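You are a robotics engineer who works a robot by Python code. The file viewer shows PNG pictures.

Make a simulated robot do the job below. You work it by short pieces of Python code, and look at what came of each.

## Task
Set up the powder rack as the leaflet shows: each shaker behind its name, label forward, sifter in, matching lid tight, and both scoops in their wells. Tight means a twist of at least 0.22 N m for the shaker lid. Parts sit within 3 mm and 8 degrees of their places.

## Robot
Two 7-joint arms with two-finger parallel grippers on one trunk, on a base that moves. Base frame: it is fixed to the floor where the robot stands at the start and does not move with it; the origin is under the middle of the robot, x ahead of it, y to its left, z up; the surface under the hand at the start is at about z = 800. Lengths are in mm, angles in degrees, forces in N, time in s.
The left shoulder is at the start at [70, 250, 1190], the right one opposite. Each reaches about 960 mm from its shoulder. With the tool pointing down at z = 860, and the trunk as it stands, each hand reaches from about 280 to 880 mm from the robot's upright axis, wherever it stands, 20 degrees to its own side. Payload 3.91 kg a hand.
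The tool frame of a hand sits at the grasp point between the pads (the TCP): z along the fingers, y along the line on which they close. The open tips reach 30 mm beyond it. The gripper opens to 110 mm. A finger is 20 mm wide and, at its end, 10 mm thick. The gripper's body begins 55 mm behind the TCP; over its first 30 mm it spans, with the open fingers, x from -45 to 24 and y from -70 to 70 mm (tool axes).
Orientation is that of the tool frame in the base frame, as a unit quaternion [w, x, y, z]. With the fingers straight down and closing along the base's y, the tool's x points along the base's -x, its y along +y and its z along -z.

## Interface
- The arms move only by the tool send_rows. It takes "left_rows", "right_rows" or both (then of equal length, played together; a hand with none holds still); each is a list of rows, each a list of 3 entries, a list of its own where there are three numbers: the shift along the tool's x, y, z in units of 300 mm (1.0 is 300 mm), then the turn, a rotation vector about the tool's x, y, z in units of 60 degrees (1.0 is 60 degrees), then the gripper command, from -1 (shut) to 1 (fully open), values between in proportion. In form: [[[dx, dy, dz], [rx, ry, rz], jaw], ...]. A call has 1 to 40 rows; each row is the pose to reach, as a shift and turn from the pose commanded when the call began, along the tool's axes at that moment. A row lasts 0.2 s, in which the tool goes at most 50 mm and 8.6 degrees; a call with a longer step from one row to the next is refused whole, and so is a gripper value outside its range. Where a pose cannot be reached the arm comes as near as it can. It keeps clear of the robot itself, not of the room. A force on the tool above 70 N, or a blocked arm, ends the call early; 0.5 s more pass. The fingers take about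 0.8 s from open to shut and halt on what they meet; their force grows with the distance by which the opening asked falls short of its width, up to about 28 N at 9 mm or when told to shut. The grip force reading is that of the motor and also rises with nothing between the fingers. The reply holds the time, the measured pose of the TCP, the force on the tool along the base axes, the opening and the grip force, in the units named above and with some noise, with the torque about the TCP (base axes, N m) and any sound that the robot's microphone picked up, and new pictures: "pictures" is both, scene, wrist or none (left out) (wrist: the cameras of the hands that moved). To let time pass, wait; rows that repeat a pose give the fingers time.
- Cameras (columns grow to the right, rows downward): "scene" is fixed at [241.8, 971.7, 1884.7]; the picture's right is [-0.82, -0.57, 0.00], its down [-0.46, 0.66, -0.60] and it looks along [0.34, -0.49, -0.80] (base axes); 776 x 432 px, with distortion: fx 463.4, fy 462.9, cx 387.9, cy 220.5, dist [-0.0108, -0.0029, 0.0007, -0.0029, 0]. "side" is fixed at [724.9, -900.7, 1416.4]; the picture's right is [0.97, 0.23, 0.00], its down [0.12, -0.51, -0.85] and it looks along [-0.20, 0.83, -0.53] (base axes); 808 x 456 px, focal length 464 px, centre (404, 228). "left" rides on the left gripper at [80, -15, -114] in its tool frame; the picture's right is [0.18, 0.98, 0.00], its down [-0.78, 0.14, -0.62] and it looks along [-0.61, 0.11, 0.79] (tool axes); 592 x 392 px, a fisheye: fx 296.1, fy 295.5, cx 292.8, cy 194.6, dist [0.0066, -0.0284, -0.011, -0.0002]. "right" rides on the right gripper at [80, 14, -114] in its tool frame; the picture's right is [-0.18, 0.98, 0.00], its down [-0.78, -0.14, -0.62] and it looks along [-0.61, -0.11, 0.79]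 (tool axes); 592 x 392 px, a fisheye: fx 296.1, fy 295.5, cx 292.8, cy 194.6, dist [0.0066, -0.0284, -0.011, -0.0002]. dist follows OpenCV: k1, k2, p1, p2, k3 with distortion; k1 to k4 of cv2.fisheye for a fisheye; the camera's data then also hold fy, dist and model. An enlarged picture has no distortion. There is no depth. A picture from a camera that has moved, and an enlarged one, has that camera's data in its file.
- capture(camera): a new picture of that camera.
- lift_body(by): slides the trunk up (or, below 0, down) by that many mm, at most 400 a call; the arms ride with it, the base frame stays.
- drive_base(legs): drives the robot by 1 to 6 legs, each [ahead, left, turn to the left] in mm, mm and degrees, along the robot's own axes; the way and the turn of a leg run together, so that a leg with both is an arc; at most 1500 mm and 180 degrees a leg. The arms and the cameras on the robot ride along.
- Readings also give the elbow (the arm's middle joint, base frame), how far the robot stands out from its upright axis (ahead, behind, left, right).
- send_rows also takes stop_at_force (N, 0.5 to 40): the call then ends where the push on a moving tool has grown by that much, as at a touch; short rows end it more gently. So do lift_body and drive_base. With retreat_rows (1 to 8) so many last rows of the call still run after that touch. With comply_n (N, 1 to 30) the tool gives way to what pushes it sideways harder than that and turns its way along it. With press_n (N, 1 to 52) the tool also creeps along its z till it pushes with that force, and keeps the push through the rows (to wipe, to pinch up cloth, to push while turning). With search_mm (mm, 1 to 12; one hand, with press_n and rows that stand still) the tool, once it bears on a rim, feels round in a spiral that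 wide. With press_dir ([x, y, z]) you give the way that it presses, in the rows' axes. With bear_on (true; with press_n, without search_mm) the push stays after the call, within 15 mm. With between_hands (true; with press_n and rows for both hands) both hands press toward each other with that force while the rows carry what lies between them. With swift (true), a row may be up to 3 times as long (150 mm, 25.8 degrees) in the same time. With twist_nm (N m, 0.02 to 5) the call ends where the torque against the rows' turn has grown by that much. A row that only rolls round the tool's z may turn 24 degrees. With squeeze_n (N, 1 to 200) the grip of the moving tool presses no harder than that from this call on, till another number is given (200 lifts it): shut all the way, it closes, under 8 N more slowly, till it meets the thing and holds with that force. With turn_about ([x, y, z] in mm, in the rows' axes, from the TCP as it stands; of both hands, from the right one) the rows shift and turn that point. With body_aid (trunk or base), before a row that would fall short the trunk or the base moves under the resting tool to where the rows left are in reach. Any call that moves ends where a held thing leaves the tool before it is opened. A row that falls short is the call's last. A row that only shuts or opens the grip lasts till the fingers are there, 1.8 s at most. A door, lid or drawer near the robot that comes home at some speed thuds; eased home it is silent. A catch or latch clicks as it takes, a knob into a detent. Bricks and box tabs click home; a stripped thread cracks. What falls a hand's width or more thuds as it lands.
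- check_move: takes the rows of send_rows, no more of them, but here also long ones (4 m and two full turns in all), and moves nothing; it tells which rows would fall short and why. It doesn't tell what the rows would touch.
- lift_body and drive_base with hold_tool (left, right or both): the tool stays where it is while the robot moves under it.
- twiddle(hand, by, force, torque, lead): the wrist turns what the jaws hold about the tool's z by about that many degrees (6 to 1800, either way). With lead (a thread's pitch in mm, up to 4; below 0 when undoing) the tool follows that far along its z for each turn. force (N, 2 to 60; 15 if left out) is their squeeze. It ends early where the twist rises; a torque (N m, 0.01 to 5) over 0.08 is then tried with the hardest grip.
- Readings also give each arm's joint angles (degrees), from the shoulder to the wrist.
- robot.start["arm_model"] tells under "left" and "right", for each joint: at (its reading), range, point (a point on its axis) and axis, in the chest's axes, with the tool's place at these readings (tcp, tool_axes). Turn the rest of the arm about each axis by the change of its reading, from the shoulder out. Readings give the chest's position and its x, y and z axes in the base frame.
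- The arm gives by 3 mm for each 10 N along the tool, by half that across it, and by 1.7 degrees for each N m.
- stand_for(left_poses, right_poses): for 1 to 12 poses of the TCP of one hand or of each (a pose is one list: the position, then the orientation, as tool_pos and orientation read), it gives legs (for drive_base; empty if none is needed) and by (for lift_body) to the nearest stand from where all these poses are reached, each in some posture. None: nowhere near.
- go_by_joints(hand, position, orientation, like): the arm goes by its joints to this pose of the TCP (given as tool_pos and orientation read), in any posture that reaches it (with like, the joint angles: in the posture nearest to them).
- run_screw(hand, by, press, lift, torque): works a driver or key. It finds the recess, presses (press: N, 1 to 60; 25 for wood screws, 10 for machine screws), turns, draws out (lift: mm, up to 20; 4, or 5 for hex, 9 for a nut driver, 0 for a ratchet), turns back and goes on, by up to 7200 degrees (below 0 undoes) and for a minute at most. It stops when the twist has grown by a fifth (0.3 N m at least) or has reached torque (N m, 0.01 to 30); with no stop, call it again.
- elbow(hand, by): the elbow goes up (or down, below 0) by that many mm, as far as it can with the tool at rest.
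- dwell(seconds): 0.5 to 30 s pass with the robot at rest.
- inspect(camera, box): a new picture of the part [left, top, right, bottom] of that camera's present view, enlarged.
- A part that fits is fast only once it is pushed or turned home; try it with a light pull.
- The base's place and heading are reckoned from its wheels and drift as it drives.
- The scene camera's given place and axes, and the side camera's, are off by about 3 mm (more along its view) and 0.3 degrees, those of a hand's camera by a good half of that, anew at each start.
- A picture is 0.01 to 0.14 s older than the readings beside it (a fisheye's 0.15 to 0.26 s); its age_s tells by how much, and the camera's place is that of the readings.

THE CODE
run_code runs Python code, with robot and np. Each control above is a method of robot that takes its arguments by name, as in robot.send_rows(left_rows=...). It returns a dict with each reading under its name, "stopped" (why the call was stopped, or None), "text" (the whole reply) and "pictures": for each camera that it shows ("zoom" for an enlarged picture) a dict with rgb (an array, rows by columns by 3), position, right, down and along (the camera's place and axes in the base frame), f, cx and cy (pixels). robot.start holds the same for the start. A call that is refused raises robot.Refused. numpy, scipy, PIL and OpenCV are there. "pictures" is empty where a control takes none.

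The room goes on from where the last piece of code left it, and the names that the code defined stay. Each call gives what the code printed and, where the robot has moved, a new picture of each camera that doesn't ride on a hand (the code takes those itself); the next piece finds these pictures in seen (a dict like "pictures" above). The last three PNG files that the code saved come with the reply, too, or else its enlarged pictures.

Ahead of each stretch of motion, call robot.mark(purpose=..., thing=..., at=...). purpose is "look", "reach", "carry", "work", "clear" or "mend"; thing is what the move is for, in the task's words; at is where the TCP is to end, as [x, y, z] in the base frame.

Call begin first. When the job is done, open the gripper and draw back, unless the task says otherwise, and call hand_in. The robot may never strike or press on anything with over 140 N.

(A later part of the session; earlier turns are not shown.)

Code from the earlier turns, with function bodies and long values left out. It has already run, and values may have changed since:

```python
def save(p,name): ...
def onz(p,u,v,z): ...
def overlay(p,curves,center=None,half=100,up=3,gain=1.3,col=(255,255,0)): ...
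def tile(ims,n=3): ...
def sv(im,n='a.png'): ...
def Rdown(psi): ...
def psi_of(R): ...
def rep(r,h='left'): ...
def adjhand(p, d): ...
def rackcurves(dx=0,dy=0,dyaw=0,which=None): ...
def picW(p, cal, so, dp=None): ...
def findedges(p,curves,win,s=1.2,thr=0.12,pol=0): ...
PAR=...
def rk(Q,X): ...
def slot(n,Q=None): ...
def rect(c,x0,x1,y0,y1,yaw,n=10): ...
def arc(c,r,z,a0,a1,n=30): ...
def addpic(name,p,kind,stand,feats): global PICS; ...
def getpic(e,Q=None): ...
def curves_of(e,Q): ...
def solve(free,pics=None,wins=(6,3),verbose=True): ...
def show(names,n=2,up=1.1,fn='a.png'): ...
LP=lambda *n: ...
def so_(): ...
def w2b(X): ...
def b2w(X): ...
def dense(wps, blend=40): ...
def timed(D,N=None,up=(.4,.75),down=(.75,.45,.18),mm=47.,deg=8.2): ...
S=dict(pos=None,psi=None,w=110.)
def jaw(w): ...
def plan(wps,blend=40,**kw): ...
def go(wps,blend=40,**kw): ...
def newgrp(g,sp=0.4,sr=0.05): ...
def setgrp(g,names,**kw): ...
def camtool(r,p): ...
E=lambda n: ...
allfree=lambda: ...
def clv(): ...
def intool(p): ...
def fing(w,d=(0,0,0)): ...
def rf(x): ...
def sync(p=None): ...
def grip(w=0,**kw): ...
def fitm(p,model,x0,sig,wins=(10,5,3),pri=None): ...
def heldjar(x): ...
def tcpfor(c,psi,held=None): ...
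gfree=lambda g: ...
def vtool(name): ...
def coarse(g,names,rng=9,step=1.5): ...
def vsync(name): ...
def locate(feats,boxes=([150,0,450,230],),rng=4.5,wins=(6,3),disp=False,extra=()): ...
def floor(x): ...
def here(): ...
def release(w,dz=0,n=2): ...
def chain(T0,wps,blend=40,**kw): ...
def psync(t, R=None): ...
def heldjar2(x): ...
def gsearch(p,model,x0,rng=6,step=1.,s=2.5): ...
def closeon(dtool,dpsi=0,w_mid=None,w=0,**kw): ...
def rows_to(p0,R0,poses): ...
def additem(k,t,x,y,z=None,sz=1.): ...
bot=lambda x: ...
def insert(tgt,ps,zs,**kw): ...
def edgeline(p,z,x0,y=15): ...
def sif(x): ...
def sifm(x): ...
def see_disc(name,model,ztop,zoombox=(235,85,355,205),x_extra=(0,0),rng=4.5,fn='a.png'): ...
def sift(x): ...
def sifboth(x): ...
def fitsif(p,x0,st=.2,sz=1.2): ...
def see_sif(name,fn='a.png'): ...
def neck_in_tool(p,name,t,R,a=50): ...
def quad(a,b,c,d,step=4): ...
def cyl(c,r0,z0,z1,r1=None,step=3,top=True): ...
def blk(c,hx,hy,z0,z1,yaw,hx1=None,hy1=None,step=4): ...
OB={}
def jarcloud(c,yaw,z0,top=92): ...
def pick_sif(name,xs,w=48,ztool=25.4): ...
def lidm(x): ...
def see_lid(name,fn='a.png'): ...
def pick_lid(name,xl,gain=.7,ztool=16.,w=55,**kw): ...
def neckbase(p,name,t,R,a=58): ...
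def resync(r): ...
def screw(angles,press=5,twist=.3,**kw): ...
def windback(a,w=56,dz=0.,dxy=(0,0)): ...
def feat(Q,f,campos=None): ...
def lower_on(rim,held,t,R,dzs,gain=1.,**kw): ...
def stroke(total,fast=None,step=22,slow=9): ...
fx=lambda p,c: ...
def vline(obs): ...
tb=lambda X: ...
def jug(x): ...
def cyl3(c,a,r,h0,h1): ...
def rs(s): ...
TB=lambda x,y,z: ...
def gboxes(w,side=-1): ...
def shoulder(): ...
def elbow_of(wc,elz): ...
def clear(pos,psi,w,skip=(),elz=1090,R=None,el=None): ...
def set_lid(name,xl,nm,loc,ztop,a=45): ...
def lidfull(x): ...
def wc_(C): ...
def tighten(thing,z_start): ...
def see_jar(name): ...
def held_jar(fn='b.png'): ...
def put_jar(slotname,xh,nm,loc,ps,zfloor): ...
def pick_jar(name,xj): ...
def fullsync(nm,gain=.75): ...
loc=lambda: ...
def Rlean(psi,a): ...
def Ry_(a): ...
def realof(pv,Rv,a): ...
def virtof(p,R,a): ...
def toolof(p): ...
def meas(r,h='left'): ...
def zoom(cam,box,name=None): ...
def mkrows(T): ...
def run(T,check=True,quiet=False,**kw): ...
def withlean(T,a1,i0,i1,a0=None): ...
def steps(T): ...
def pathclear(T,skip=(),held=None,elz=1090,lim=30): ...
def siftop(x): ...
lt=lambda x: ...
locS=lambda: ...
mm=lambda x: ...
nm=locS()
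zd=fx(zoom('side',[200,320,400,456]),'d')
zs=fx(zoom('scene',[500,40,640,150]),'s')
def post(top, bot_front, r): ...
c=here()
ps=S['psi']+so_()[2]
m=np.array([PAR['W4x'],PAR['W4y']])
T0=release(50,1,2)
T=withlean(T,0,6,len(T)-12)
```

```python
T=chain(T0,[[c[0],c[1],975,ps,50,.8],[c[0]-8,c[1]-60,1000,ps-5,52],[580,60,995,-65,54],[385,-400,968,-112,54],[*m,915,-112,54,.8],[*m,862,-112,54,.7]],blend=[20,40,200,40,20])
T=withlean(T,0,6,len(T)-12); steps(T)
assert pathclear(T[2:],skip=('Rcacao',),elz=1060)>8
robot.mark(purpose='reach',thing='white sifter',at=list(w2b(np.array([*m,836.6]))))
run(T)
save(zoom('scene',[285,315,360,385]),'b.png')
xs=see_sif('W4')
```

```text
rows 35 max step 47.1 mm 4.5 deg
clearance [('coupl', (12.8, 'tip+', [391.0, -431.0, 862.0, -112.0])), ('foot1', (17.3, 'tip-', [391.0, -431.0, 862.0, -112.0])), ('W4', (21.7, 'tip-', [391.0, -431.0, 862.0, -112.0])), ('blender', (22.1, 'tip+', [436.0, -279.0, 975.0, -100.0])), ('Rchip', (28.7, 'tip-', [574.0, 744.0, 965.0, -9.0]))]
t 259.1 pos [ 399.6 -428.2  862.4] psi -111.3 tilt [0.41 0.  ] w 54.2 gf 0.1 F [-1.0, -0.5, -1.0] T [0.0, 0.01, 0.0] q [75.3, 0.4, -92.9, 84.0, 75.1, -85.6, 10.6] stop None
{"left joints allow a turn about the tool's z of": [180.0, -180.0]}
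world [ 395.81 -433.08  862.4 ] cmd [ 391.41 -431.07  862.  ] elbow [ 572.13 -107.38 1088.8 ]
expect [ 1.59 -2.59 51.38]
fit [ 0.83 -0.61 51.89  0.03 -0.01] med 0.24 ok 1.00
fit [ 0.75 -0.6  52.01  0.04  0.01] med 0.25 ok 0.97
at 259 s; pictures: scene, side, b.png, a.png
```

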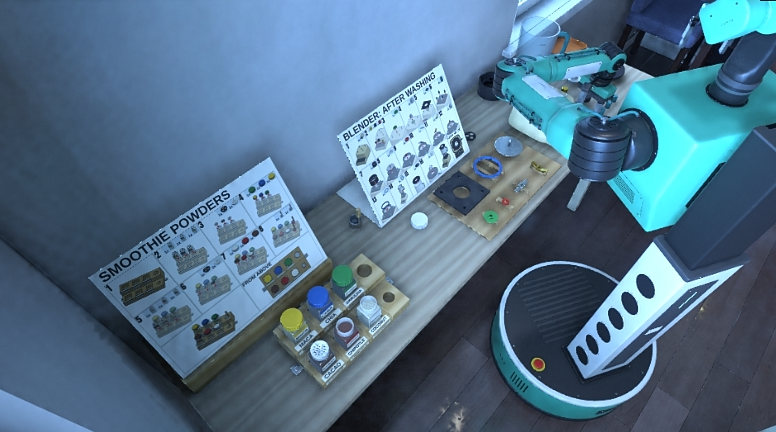

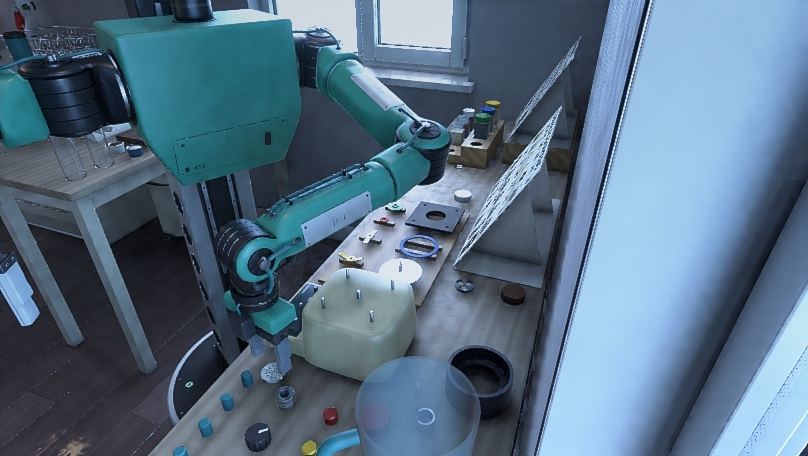

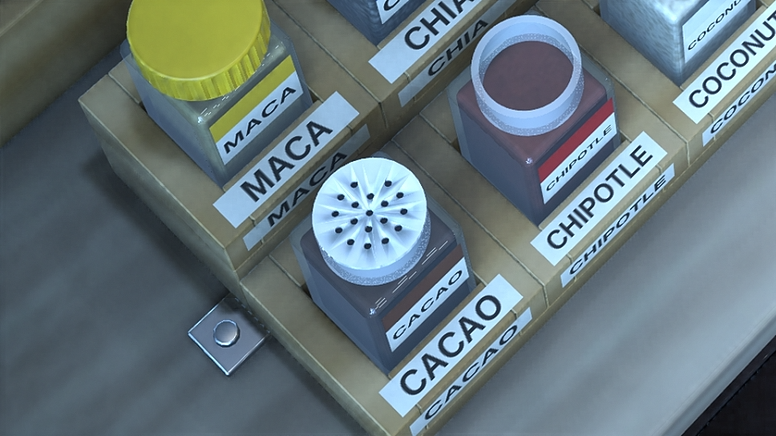

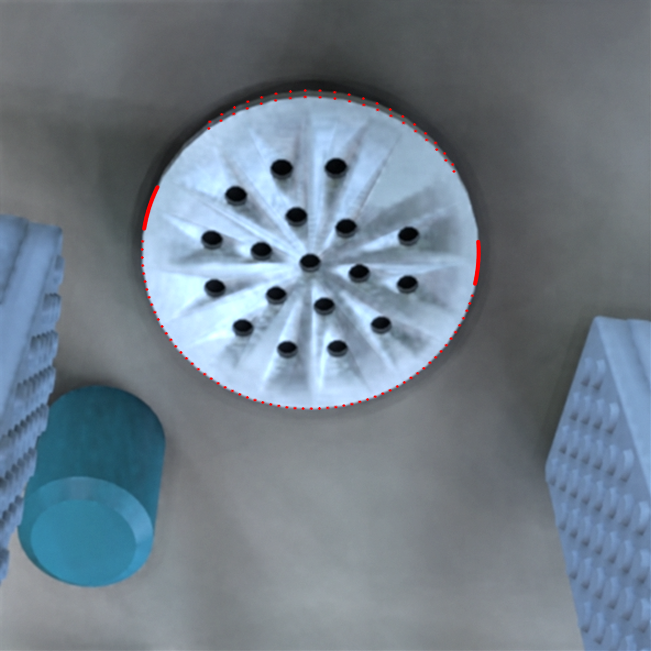

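```python
def chk_sif(name,box_s,box_d,fn='c.png'):
    a=fx(zoom('scene',box_s),'s'); b=fx(zoom('side',box_d),'d'); x0=np.array([PAR[name+'x'],PAR[name+'y'],907.])
    ms=lambda x:[arc(x,19.9,x[2],-120,50,40)]; md=lambda x:[arc(x,19.9,x[2],10,170,40)]
    xa=fitm(a,ms,x0,[.3,.3,3],wins=(8,4,3)); xb=fitm(b,md,x0,[1,.3,3],wins=(4,3))
    sv(tile([overlay(a,ms(xa),center=x0,half=130,up=2,gain=1.1,col=(255,0,0)),overlay(b,md(xb),center=x0,half=130,up=2,gain=1.1,col=(255,0,0))],2),fn)
chk_sif('Rcacao',[285,315,360,385],[440,90,510,150])
xs=pick_sif('W4',xs,ztool=25.8)
```

```text
fit [575.99 748.67 906.2 ] med 0.23 ok 1.00
fit [575.81 748.8  906.69] med 0.18 ok 1.00
psync [ 0.27 -0.92  1.2 ]
t 260.4 pos [ 397.9 -426.3  837.7] psi -111.3 tilt [0.38 0.26] w 39.0 gf 11.8 F [0.6, 0.0, 0.2] T [-0.02, 0.02, 0.02] q [73.3, 0.3, -94.1, 82.8, 73.5, -84.2, 10.0] stop None
{"left joints allow a turn about the tool's z of": [180.0, -190.0]}
world [ 394.13 -431.17  837.7 ] cmd [ 391.41 -431.07  836.98] elbow [ 569.54 -105.16 1076.  ]
fit [-1.74 -0.05 26.44  0.83 -0.35] med 0.36 ok 0.99
fit [-1.73 -0.02 26.39  0.97 -0.21] med 0.25 ok 0.96
at 260 s; pictures: scene, side, c.png, b.png
```

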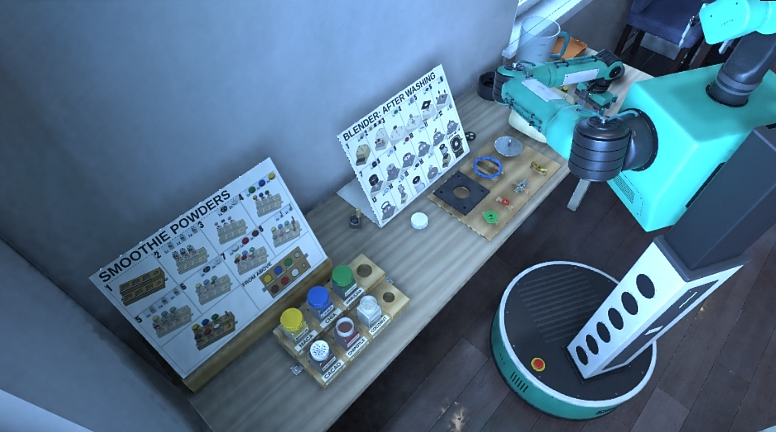

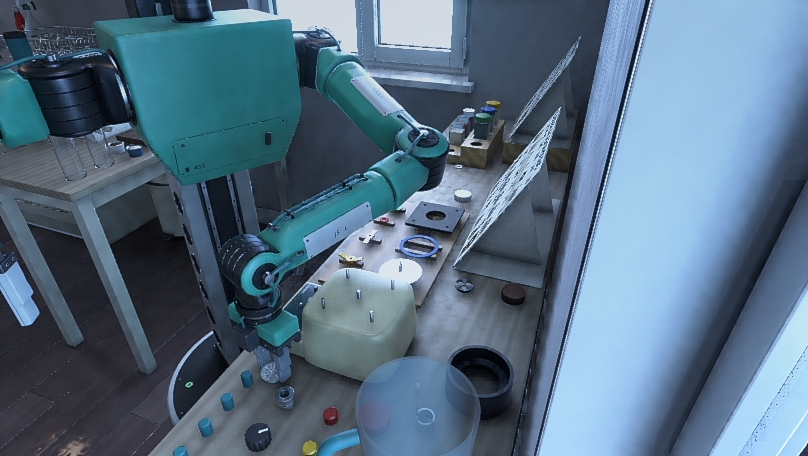

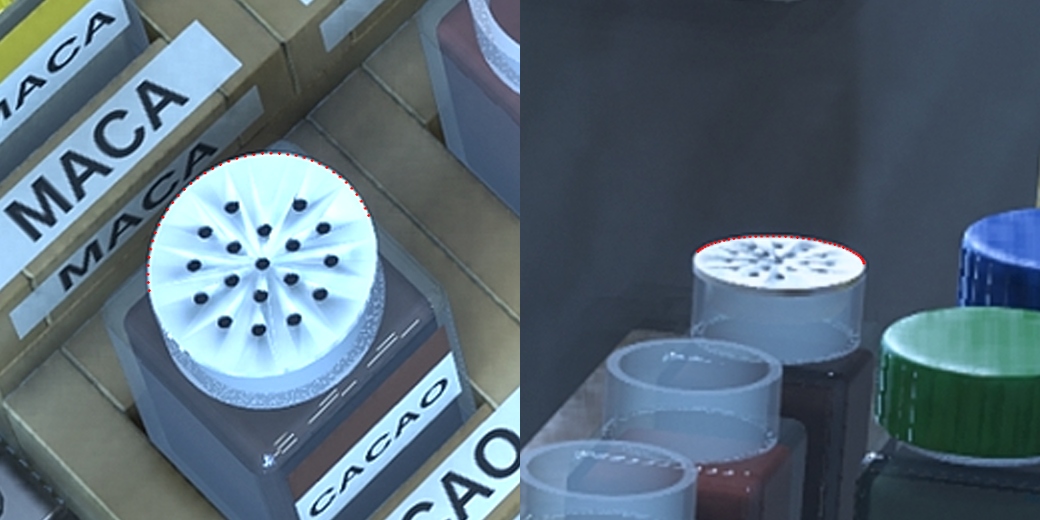

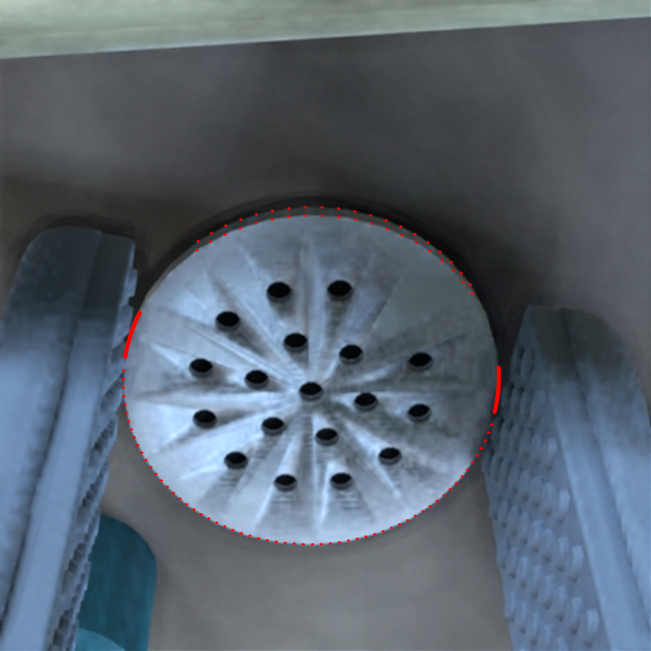

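```python
c=here(); ps=S['psi']+so_()[2]; pr=-8.
HELD=np.array([xs[0],xs[1],0]); t=np.array(tcpfor([PAR['Rchipx'],PAR['Rchipy']],pr))-[2.5,0]
T=plan([[c[0],c[1],900,ps,0,.7],[385,-400,975,-112,0],[580,60,995,-65,0],[t[0]-4,t[1]-70,985,-12,0],[*t,978,pr,0,.8],[*t,952,pr,0,.6]],blend=[20,40,200,40,12])
steps(T); pathclear(T,held=(39,20,38),elz=1060)
robot.mark(purpose='carry',thing='white sifter',at=list(w2b(np.array([*t,933.]))))
run(T)
locS=lambda: locate(['L_cacao','L_chip','L_coco','ELf'],boxes=([130,10,460,230],),rng=7.5)
def look_sif(name,xs):
    nm=locS(); t,R=vtool(nm)
    p_=intool(zoom('left',[225,60,365,200])); xs=fitm(p_,sift,xs,[2,2,.3,.3,.3],wins=(5,3),pri=xs)
    rim,cs=neck_in_tool(p_,name,t,R); e=E(nm)
    sv(tile([overlay(getpic(e),curves_of(e,PAR),up=1,gain=1.1,col=(255,0,0)),overlay(p_,sift(xs)+cs,up=1,gain=1.3,col=(255,0,0))],2),'a.png')
    return nm,t,R,xs,rim
nm,t,R,xs,rim=look_sif('Rchip',xs)
```

```text
rows 32 max step 46.3 mm 4.6 deg
clearance [('Rchip', (7.0, 'held', [561.0, 674.0, 952.0, -8.0])), ('foot1', (11.3, 'held', [391.0, -431.0, 862.0, -112.0])), ('coupl', (17.5, 'tip+', [391.0, -431.0, 862.0, -112.0])), ('blender', (20.8, 'held', [389.0, -417.0, 931.0, -112.0])), ('Rcoco', (29.4, 'tip-', [561.0, 674.0, 952.0, -8.0]))]
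t 267.8 pos [555.8 680.9 952. ] psi -7.7 tilt [0.25 0.33] w 39.0 gf 11.8 F [0.0, 0.3, -0.3] T [0.0, -0.02, 0.0] q [84.8, 138.6, -99.1, 83.0, 95.4, -77.7, -26.8] stop None
{"left joints allow a turn about the tool's z of": [140.0, -200.0]}
world [560.21 674.83 952.  ] cmd [560.79 674.06 952.  ] elbow [ 221.62  541.54 1217.4 ]
coarse [0.79 1.5  1.5 ]
{'ng39_0': 0.73, 'ng39_1': 1.09, 'ng39_2': 0.33, 'ng39_3': 0.03, 'ng39_4': -0.02, 'ng39_5': -0.01}
{'g39_0': (0.33, 0.95)}
['g39_0'] tool [561.33 676.37 952.04] psi -8.14 tilt [0.2  0.34]
fit [-1.87  0.03 26.48  1.07 -0.21] med 0.49 ok 0.86
fit [-4.18 -2.44 47.03] med 0.24 ok 0.86
map rim [-3.87 -2.32 47.04]
at 268 s; pictures: scene, side, a.png
```

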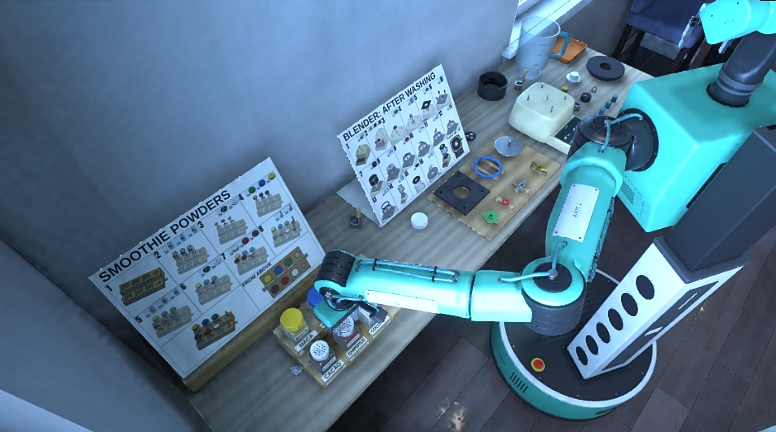

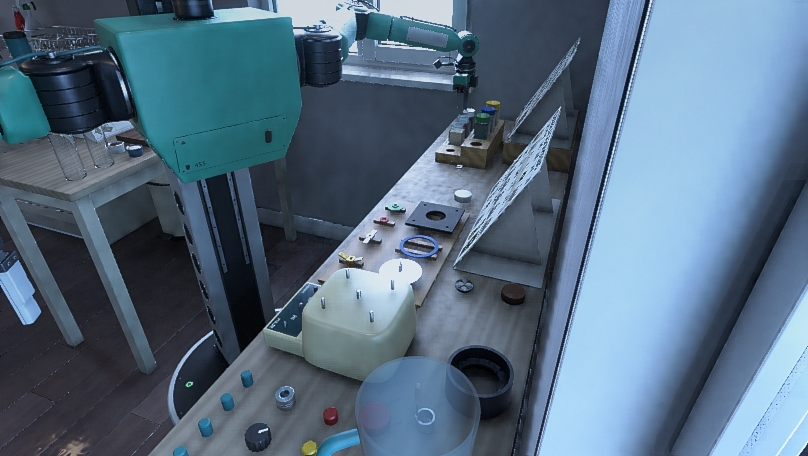

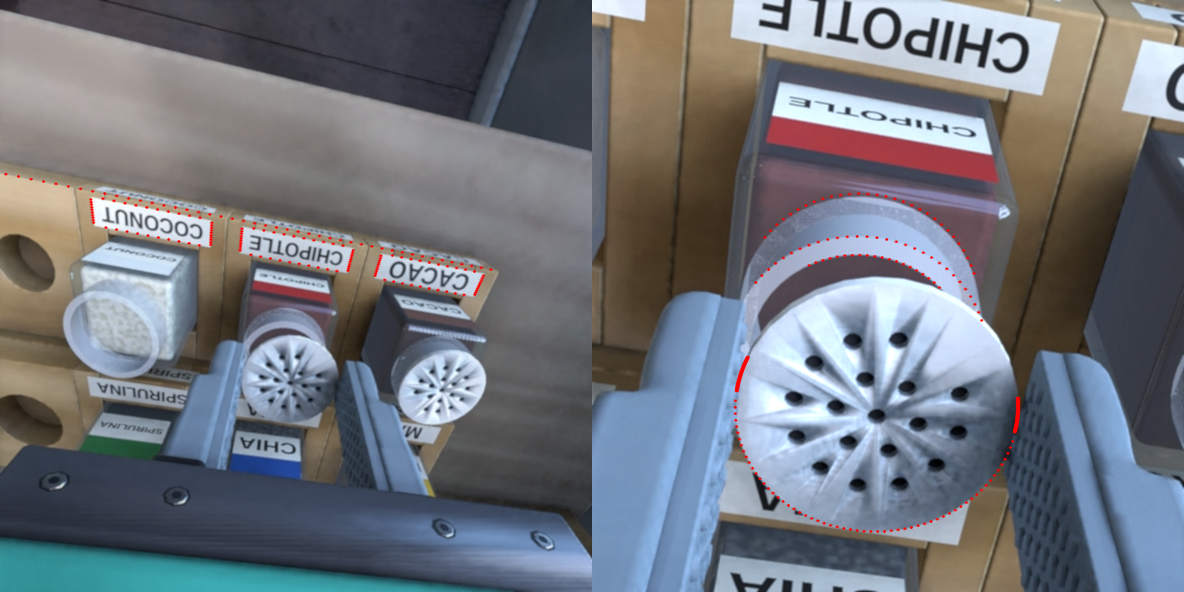

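```python
psync(t,R)
lower_on(rim,xs,t,R,[949,946,944.6],gain=.8)
nm,t,R,xs,rim=look_sif('Rchip',xs); psync(t,R)
assert np.hypot(*(rim[:2]-xs[:2]))<1.8
lower_on(rim,xs,t,R,[942.5,939.5,937,935,933.8],gain=.7,stop_at_force=4)
nm=locS(); t,R=vtool(nm)
p_=intool(zoom('left',[235,75,355,195])); xs2=fitm(p_,sift,xs,[2,2,1,1,1],wins=(5,3),pri=xs); print('sifter top',t+R@xs2[:3])
sv(overlay(p_,sift(xs2),up=1,gain=1.3,col=(255,0,0)),'b.png')
```

```text
psync [0.54 2.3  0.04]
rot err [ 0.35 -0.2  -0.14]
shift [ 1.98 -2.69]
t 268.8 pos [556.2 679.1 944.1] psi -7.7 tilt [0.24 0.21] w 39.0 gf 11.8 F [0.7, 1.5, -0.7] T [0.0, 0.02, 0.02] q [85.2, 138.4, -100.0, 83.3, 95.1, -77.1, -26.4] stop None
{"left joints allow a turn about the tool's z of": [140.0, -200.0]}
world [560.6  673.03 944.1 ] cmd [562.91 674.21 944.6 ] elbow [ 223.7   538.32 1214.4 ]
coarse [0.8 1.5 0. ]
{'ng40_0': 0.92, 'ng40_1': -0.48, 'ng40_2': 0.4, 'ng40_3': -0.01, 'ng40_4': -0.02, 'ng40_5': -0.03}
{'g40_0': (0.34, 0.95)}
['g40_0'] tool [561.48 673.04 945.13] psi -8.15 tilt [0.29 0.32]
fit [-1.95  0.09 26.56  1.2  -0.19] med 0.47 ok 0.93
fit [-3.42  0.91 40.14] med 0.29 ok 0.94
map rim [-3.21  0.99 40.15]
psync [-1.44 -1.17  0.53]
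rot err [ 0.33 -0.28 -0.14]
shift [1.6  0.64]
t 270.2 pos [559.4 678.7 935. ] psi -7.7 tilt [0.24 0.21] w 39.0 gf 11.9 F [-0.1, 0.0, 0.1] T [0.0, -0.02, 0.01] q [85.9, 137.8, -101.3, 82.8, 94.8, -76.2, -26.3] stop None
{"left joints allow a turn about the tool's z of": [140.0, -200.0]}
world [563.8  672.61 935.  ] cmd [562.6  673.49 933.8 ] elbow [ 226.82  542.3  1209.7 ]
coarse [0.81 0.   0.  ]
{'ng41_0': -0.48, 'ng41_1': -0.13, 'ng41_2': 0.67, 'ng41_3': -0.01, 'ng41_4': 0.01, 'ng41_5': 0.0}
{'g41_0': (0.36, 0.95)}
['g41_0'] tool [563.24 672.86 934.7 ] psi -8.18 tilt [0.22 0.3 ]
fit [-1.54  0.15 26.12  2.13 -0.35] med 0.38 ok 0.89
sifter top [564.88 672.93 908.58]
at 270 s; pictures: scene, side, a.png, b.png
```

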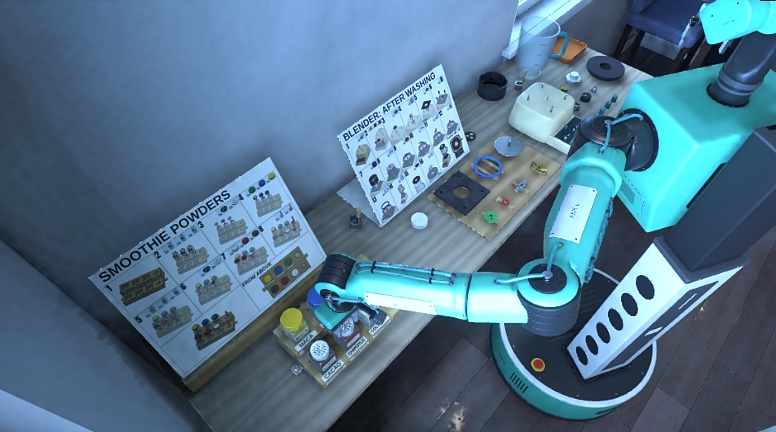

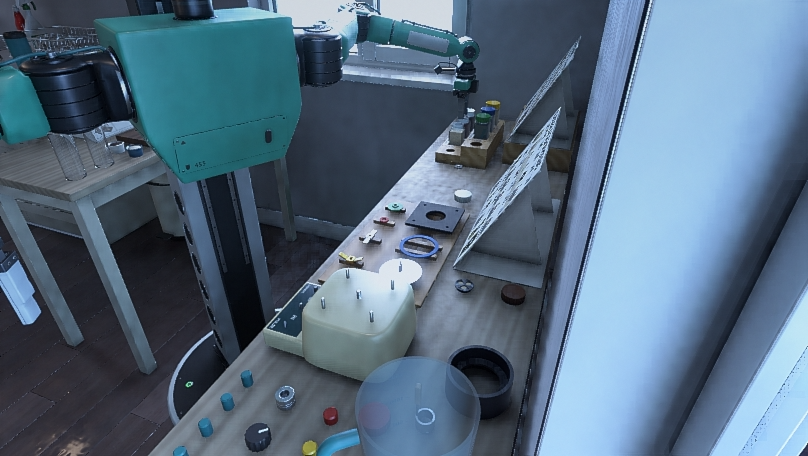

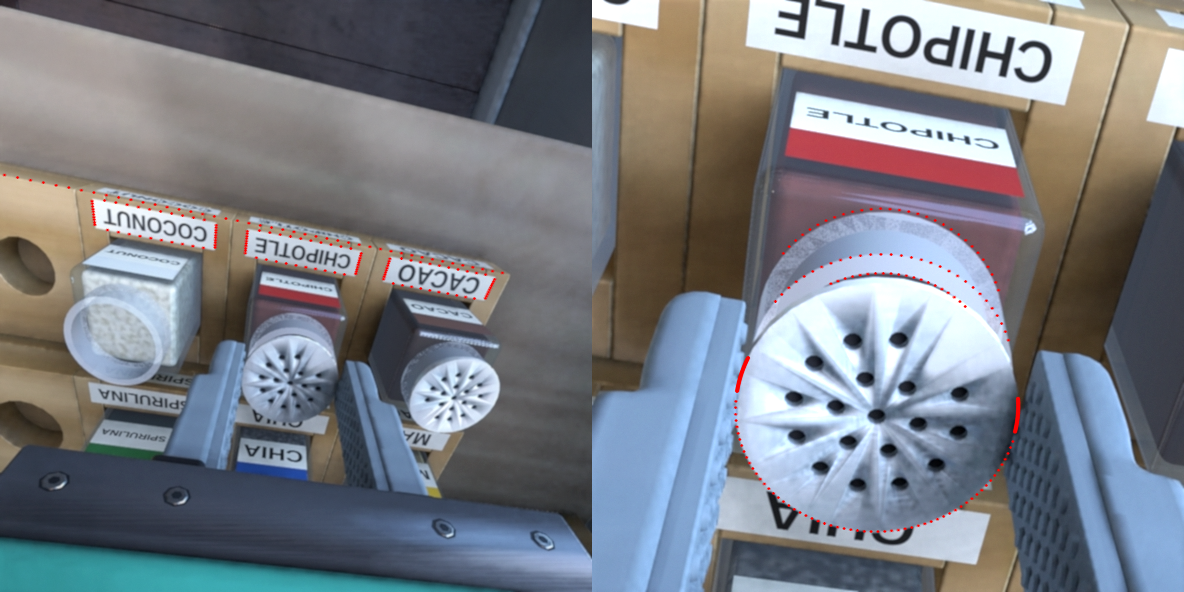

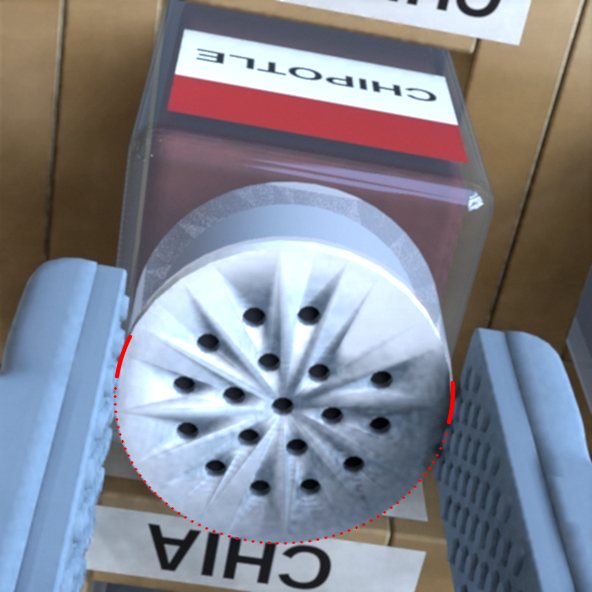

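```python
fullsync(nm); c=here(); ps=S['psi']+so_()[2]; print(c,ps); assert abs(c[2]-934.7)<1
m=np.array([PAR['K2x'],PAR['K2y']]); print(m)
T0=release(50,0,2)
T=chain(T0,[[c[0],c[1],975,ps,50,.8],[c[0]-4,c[1]-60,992,ps-5,52],[560,150,985,-65,54],[635,-125,915,-91,54],[*m,856,-91,54,.7]],blend=[20,40,150,40])
steps(T)
assert pathclear(T[2:],skip=('Rchip',),elz=1060)>12
robot.mark(purpose='reach',thing='black sifter',at=list(w2b(np.array([*m,836.6]))))
run(T)
chk_sif('Rchip',[305,295,380,365],[440,90,510,150])
xs=see_sif('K2')
```

```text
fullsync [ 0.65 -0.63  0.9 ] [ 0.3  -0.21 -0.18]
[563.24 672.86 934.7 ] -8.135743511042985
[ 671.69 -127.81]
rows 26 max step 46.0 mm 5.1 deg
clearance [('K2', (16.0, 'tip+', [672.0, -128.0, 856.0, -91.0])), ('blLeaf', (23.9, 'body', [653.0, -125.0, 885.0, -91.0])), ('Rcoco', (29.3, 'tip-', [563.0, 668.0, 963.0, -9.0]))]
t 276.3 pos [ 677.  -121.1  858.9] psi -90.3 tilt [-0.   -0.16] w 53.1 gf 0.0 F [-0.1, -1.0, 0.7] T [0.01, 0.03, 0.02] q [71.5, 53.6, -87.4, 105.4, 76.1, -80.7, -0.1] stop None
{"left joints allow a turn about the tool's z of": [170.0, -170.0]}
world [ 675.48 -128.04  858.9 ] cmd [ 671.69 -127.81  856.  ] elbow [ 656.99  239.01 1111.  ]
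fit [565.07 673.91 906.11] med 0.24 ok 1.00
fit [564.72 673.8  906.77] med 0.24 ok 1.00
expect [ 0.54 -2.14 47.61]
fit [-0.13 -0.23 46.63  0.01  0.03] med 0.35 ok 0.74
fit [-0.92 -0.25 47.94  0.01  0.06] med 0.29 ok 0.58
at 276 s; pictures: scene, side, c.png, a.png
```

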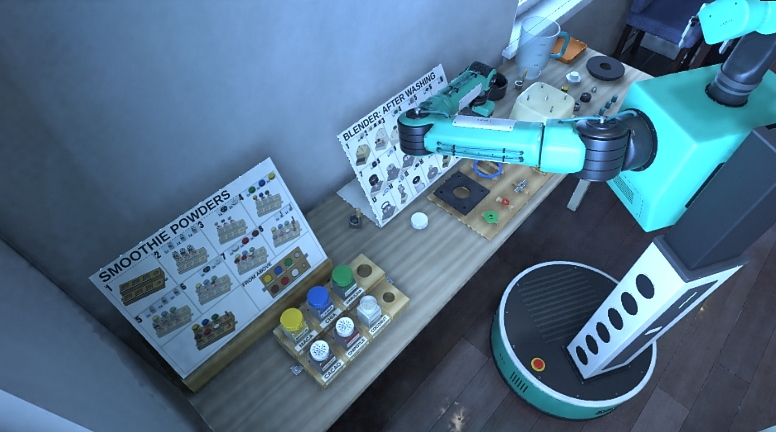

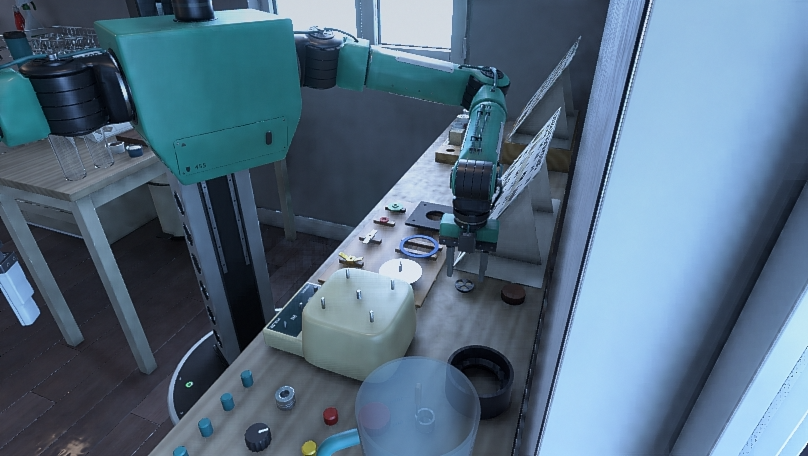

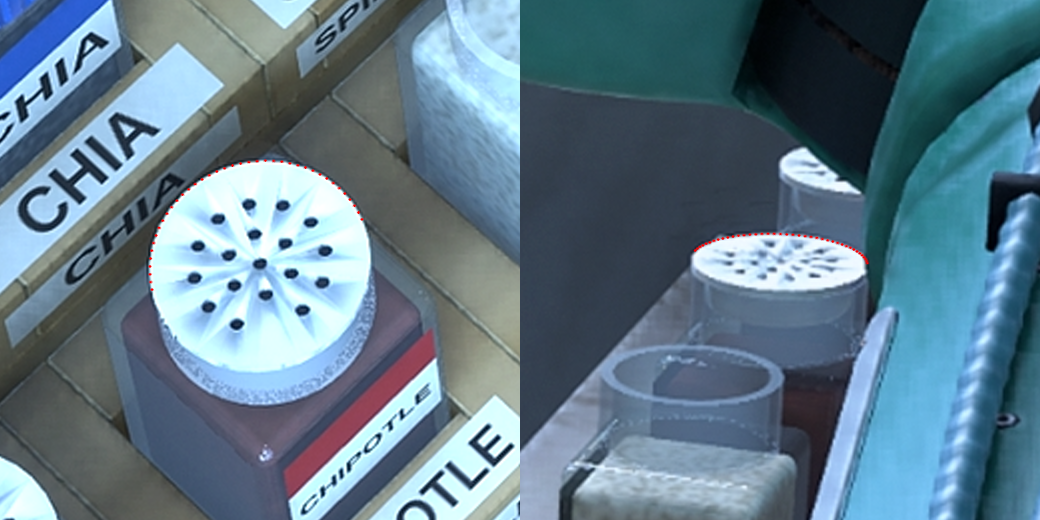

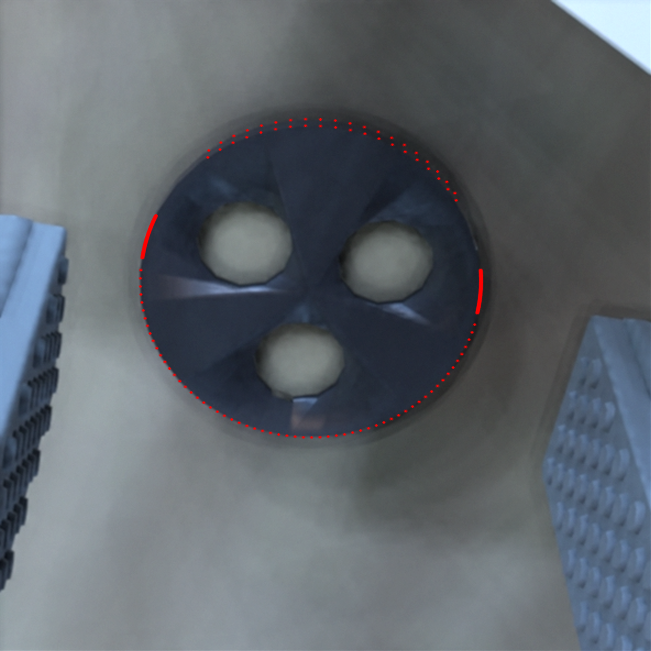

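```python
xs=pick_sif('K2',xs,ztool=25.6)
```

```text
psync [0.27 0.91 3.12]
t 277.8 pos [ 677.3 -121.6  836.8] psi -90.5 tilt [-0.32 -0.16] w 38.7 gf 12.6 F [0.5, -0.4, -0.4] T [-0.02, 0.0, 0.01] q [71.1, 52.7, -89.8, 104.0, 75.3, -78.3, -0.4] stop None
{"left joints allow a turn about the tool's z of": [170.0, -170.0]}
world [ 675.77 -128.54  836.8 ] cmd [ 671.69 -127.81  836.78] elbow [ 655.76  234.71 1106.  ]
fit [-0.3   0.09 25.73 -0.04  0.04] med 0.45 ok 0.87
fit [-0.24  0.07 25.68 -0.08 -0.04] med 0.28 ok 0.66
at 278 s; pictures: scene, side, b.png
```

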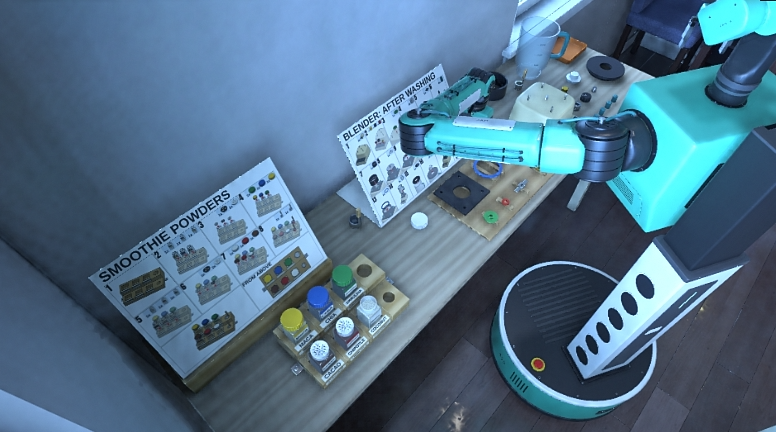

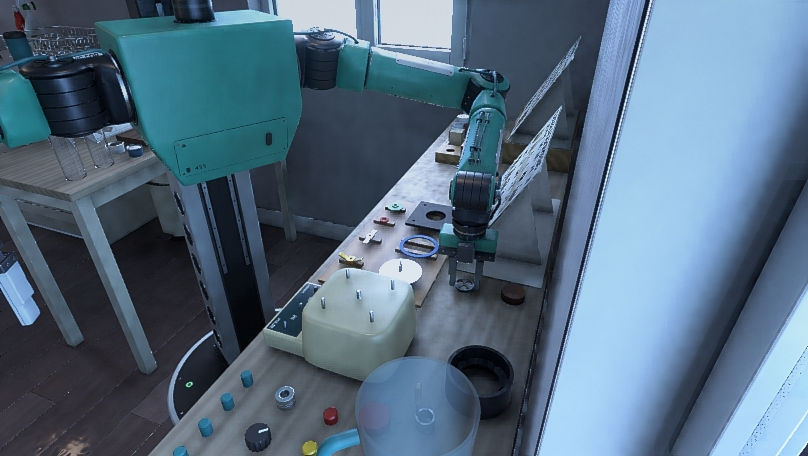

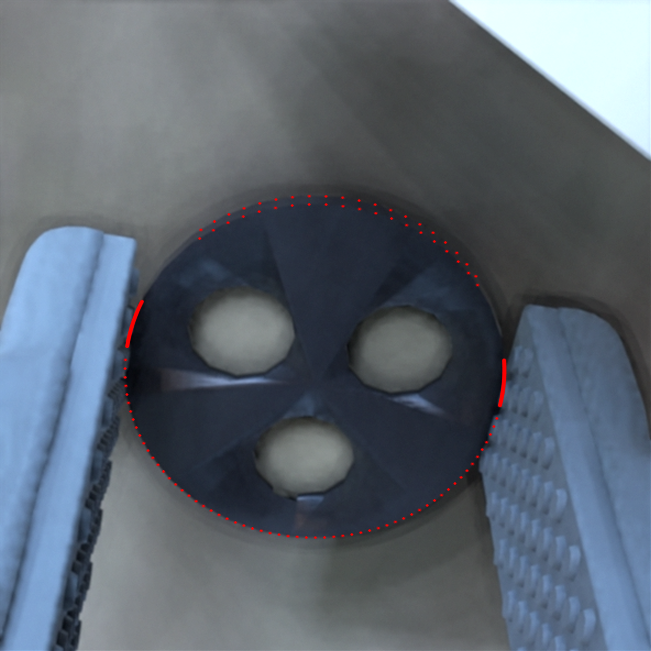

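```python
c=here(); ps=S['psi']+so_()[2]; pr=-8.
HELD=np.array([xs[0],xs[1],0]); t=np.array(tcpfor([PAR['Rcocox'],PAR['Rcocoy']],pr))-[1.5,1.5]
T=plan([[c[0]-3,c[1],865,ps,0,.7],[630,-125,915,ps,0],[560,150,975,-65,0],[t[0]-2,t[1]-60,982,-12,0],[*t,976,pr,0,.8],[*t,952,pr,0,.6]],blend=[15,40,150,35,12])
steps(T); assert pathclear(T,held=(39,20,38),skip=('Rcoco',),elz=1060)>12
robot.mark(purpose='carry',thing='black sifter',at=list(w2b(np.array([*t,933.]))))
run(T)
locS=lambda: locate(['L_chip','L_coco','ELf','ELr','ws'],boxes=([130,10,460,230],),rng=7.5)
nm,t,R,xs,rim=look_sif('Rcoco',xs)
```

```text
rows 23 max step 44.8 mm 6.1 deg
clearance [('blLeaf', (23.3, 'body', [647.0, -123.0, 892.0, -91.0]))]
t 283.2 pos [549.3 602.7 949.7] psi -7.6 tilt [-0.24 -0.1 ] w 38.7 gf 12.5 F [0.1, 0.8, 0.1] T [0.01, 0.0, -0.01] q [79.8, 141.7, -98.8, 98.4, 96.1, -74.1, -15.1] stop None
{"left joints allow a turn about the tool's z of": [150.0, -190.0]}
world [553.14 596.68 949.7 ] cmd [553.3  597.27 952.  ] elbow [ 205.45  531.76 1237.4 ]
coarse [0.76 0.   0.  ]
{'ng42_0': 0.57, 'ng42_1': 0.72, 'ng42_2': -0.34, 'ng42_3': 0.01, 'ng42_4': -0.01, 'ng42_5': 0.0}
{'g42_0': (0.33, 0.92)}
['g42_0'] tool [554.5  597.01 949.78] psi -8.07 tilt [-0.19 -0.11]
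fit [-0.23  0.06 25.72 -0.07 -0.04] med 0.29 ok 0.93
fit [-0.61  1.86 44.77] med 0.18 ok 0.98
map rim [-0.43  1.96 44.77]
at 283 s; pictures: scene, side, a.png
```

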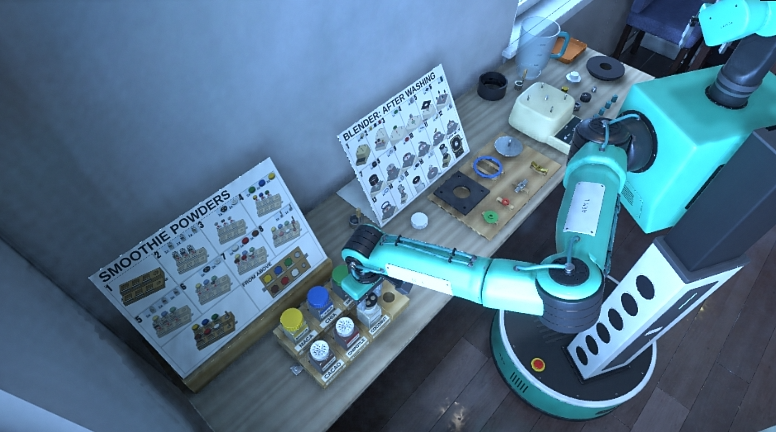

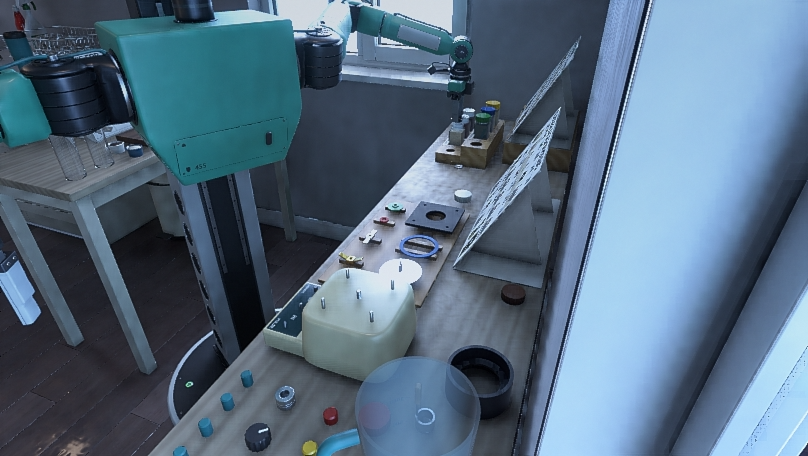

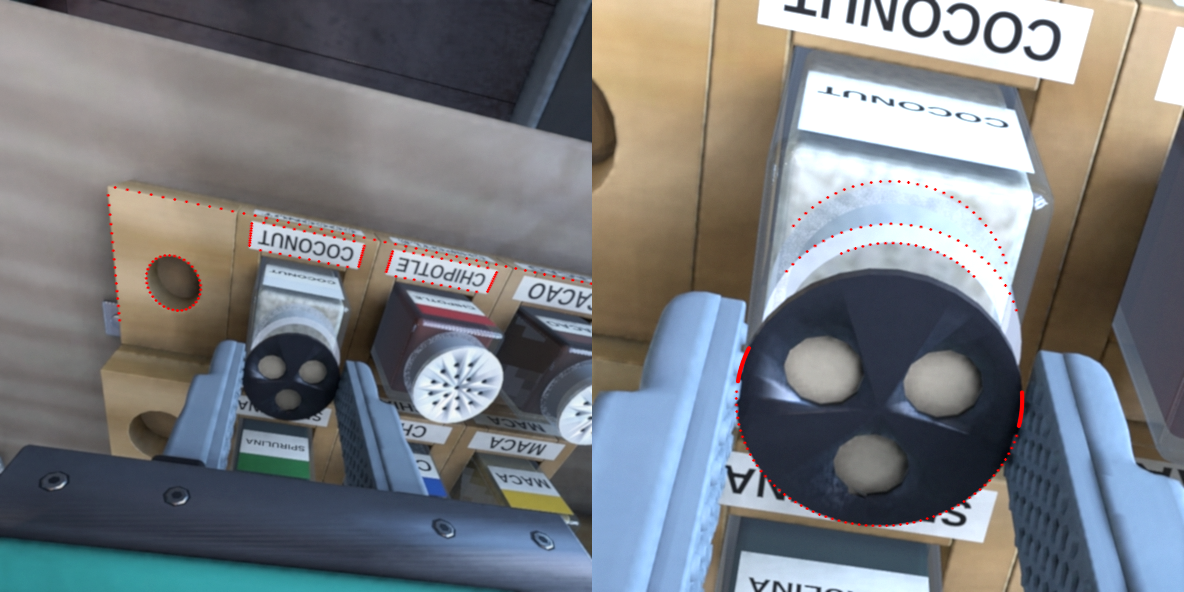

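```python
psync(t,R)
lower_on(rim,xs,t,R,[946.5,943,940,937,934.5,933],gain=.8,stop_at_force=4)
nm=locS(); t,R=vtool(nm)
p_=intool(zoom('left',[235,75,355,195])); xs2=fitm(p_,sift,xs,[2,2,1,1,1],wins=(5,3),pri=xs); print('sifter top',t+R@xs2[:3])
sv(overlay(p_,sift(xs2),up=1,gain=1.3,col=(255,0,0)),'b.png')
for psi,a in [(-150,20),(-140,20),(-130,20),(-150,25),(-140,25),(-130,25),(-120,25),(-140,30),(-130,30),(-120,30),(-110,30)]:
    for elz in (1080,1140):
        p,R_=realof([PAR['brownx']+1,PAR['browny']-1.5,836.],Rdown(psi),a); print(psi,a,elz,clear(p,psi,57,('brown',),elz,R=R_)[:3])
```

```text
psync [ 1.2  -0.26 -2.22]
rot err [-0.12  0.19 -0.07]
shift [0.6  1.71]
STOPPED stopped in row 6 (left hand): the force on the tool changed by as much as was asked; the commanded pose now lies on the row's line, as far along as the tool got
t 285.0 pos [550.4 604.6 933.5] psi -7.5 tilt [-0.24 -0.1 ] w 38.7 gf 12.5 F [0.5, -0.2, -0.2] T [0.02, 0.02, -0.01] q [81.2, 141.1, -100.5, 97.7, 95.1, -73.3, -15.1] stop stopped in row 6 (left hand): the force on the tool changed by as much as was asked; the commanded pose now lies on the row's line, as far along as the tool got
{"left joints allow a turn about the tool's z of": [150.0, -190.0], 'stopped in row 6 (left hand)': "the force on the tool changed by as much as was asked; the commanded pose now lies on the row's line, as far along as the tool got"}
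world [554.25 598.58 933.5 ] cmd [554.98 598.37 933.5 ] elbow [ 204.08  536.67 1229.1 ]
coarse [0.8 1.5 0. ]
{'ng43_0': 0.92, 'ng43_1': 0.17, 'ng43_2': 0.5, 'ng43_3': -0.0, 'ng43_4': -0.02, 'ng43_5': -0.02}
{'g43_0': (0.35, 0.96)}
['g43_0'] tool [554.62 598.98 934.25] psi -8.07 tilt [-0.17 -0.11]
fit [-0.32  0.11 25.87 -0.03  0.02] med 0.38 ok 0.95
sifter top [554.88 598.99 908.38]
-150 20 1080 [('blLeaf', (9.2, 'forearm')), ('wall', (32.5, 'cam')), ('blender', (124.0, 'wrist'))]
-150 20 1140 [('blLeaf', (13.4, 'forearm')), ('wall', (32.5, 'cam')), ('blender', (124.1, 'wrist'))]
-140 20 1080 [('blLeaf', (6.1, 'forearm')), ('wall', (38.9, 'body')), ('blender', (124.0, 'wrist'))]
-140 20 1140 [('blLeaf', (11.0, 'forearm')), ('wall', (38.9, 'body')), ('blender', (123.7, 'wrist'))]
-130 20 1080 [('blLeaf', (2.1, 'forearm')), ('wall', (31.9, 'body')), ('blender', (125.2, 'box'))]
-130 20 1140 [('blLeaf', (7.7, 'forearm')), ('wall', (31.9, 'body')), ('blender', (125.2, 'box'))]
-150 25 1080 [('blLeaf', (14.3, 'tip-')), ('wall', (43.7, 'cam')), ('blender', (106.2, 'wrist'))]
-150 25 1140 [('blLeaf', (14.3, 'tip-')), ('wall', (43.7, 'cam')), ('blender', (106.6, 'wrist'))]
-140 25 1080 [('blLeaf', (14.0, 'forearm')), ('wall', (44.0, 'body')), ('blender', (106.2, 'wrist'))]
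-140 25 1140 [('blLeaf', (17.1, 'cam')), ('wall', (44.0, 'body')), ('blender', (105.9, 'wrist'))]
-130 25 1080 [('blLeaf', (9.2, 'forearm')), ('wall', (36.0, 'body')), ('blender', (110.3, 'wrist'))]
-130 25 1140 [('blLeaf', (13.3, 'cam')), ('wall', (36.0, 'body')), ('blender', (109.6, 'wrist'))]
-120 25 1080 [('blLeaf', (3.8, 'forearm')), ('wall', (29.3, 'body')), ('blender', (117.7, 'wrist'))]
-120 25 1140 [('blLeaf', (11.0, 'forearm')), ('wall', (29.3, 'body')), ('blender', (116.9, 'wrist'))]
-140 30 1080 [('blLeaf', (17.6, 'tip-')), ('wall', (44.1, 'tip+')), ('blender', (88.1, 'wrist'))]
-140 30 1140 [('blLeaf', (17.6, 'tip-')), ('wall', (44.1, 'tip+')), ('blender', (87.8, 'wrist'))]
-130 30 1080 [('blLeaf', (15.2, 'forearm')), ('wall', (39.7, 'body')), ('blender', (93.8, 'wrist'))]
-130 30 1140 [('blLeaf', (20.6, 'cam')), ('wall', (39.7, 'body')), ('blender', (92.8, 'wrist'))]
-120 30 1080 [('blLeaf', (9.3, 'forearm')), ('wall', (32.1, 'body')), ('blender', (103.9, 'wrist'))]
-120 30 1140 [('blLeaf', (17.7, 'forearm')), ('wall', (32.1, 'body')), ('blender', (102.8, 'wrist'))]
-110 30 1080 [('blLeaf', (2.9, 'forearm')), ('wall', (25.8, 'body')), ('collar', (106.3, 'box'))]
-110 30 1140 [('blLeaf', (12.1, 'forearm')), ('wall', (25.8, 'body')), ('collar', (106.3, 'box'))]
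at 285 s; pictures: scene, side, b.png
```

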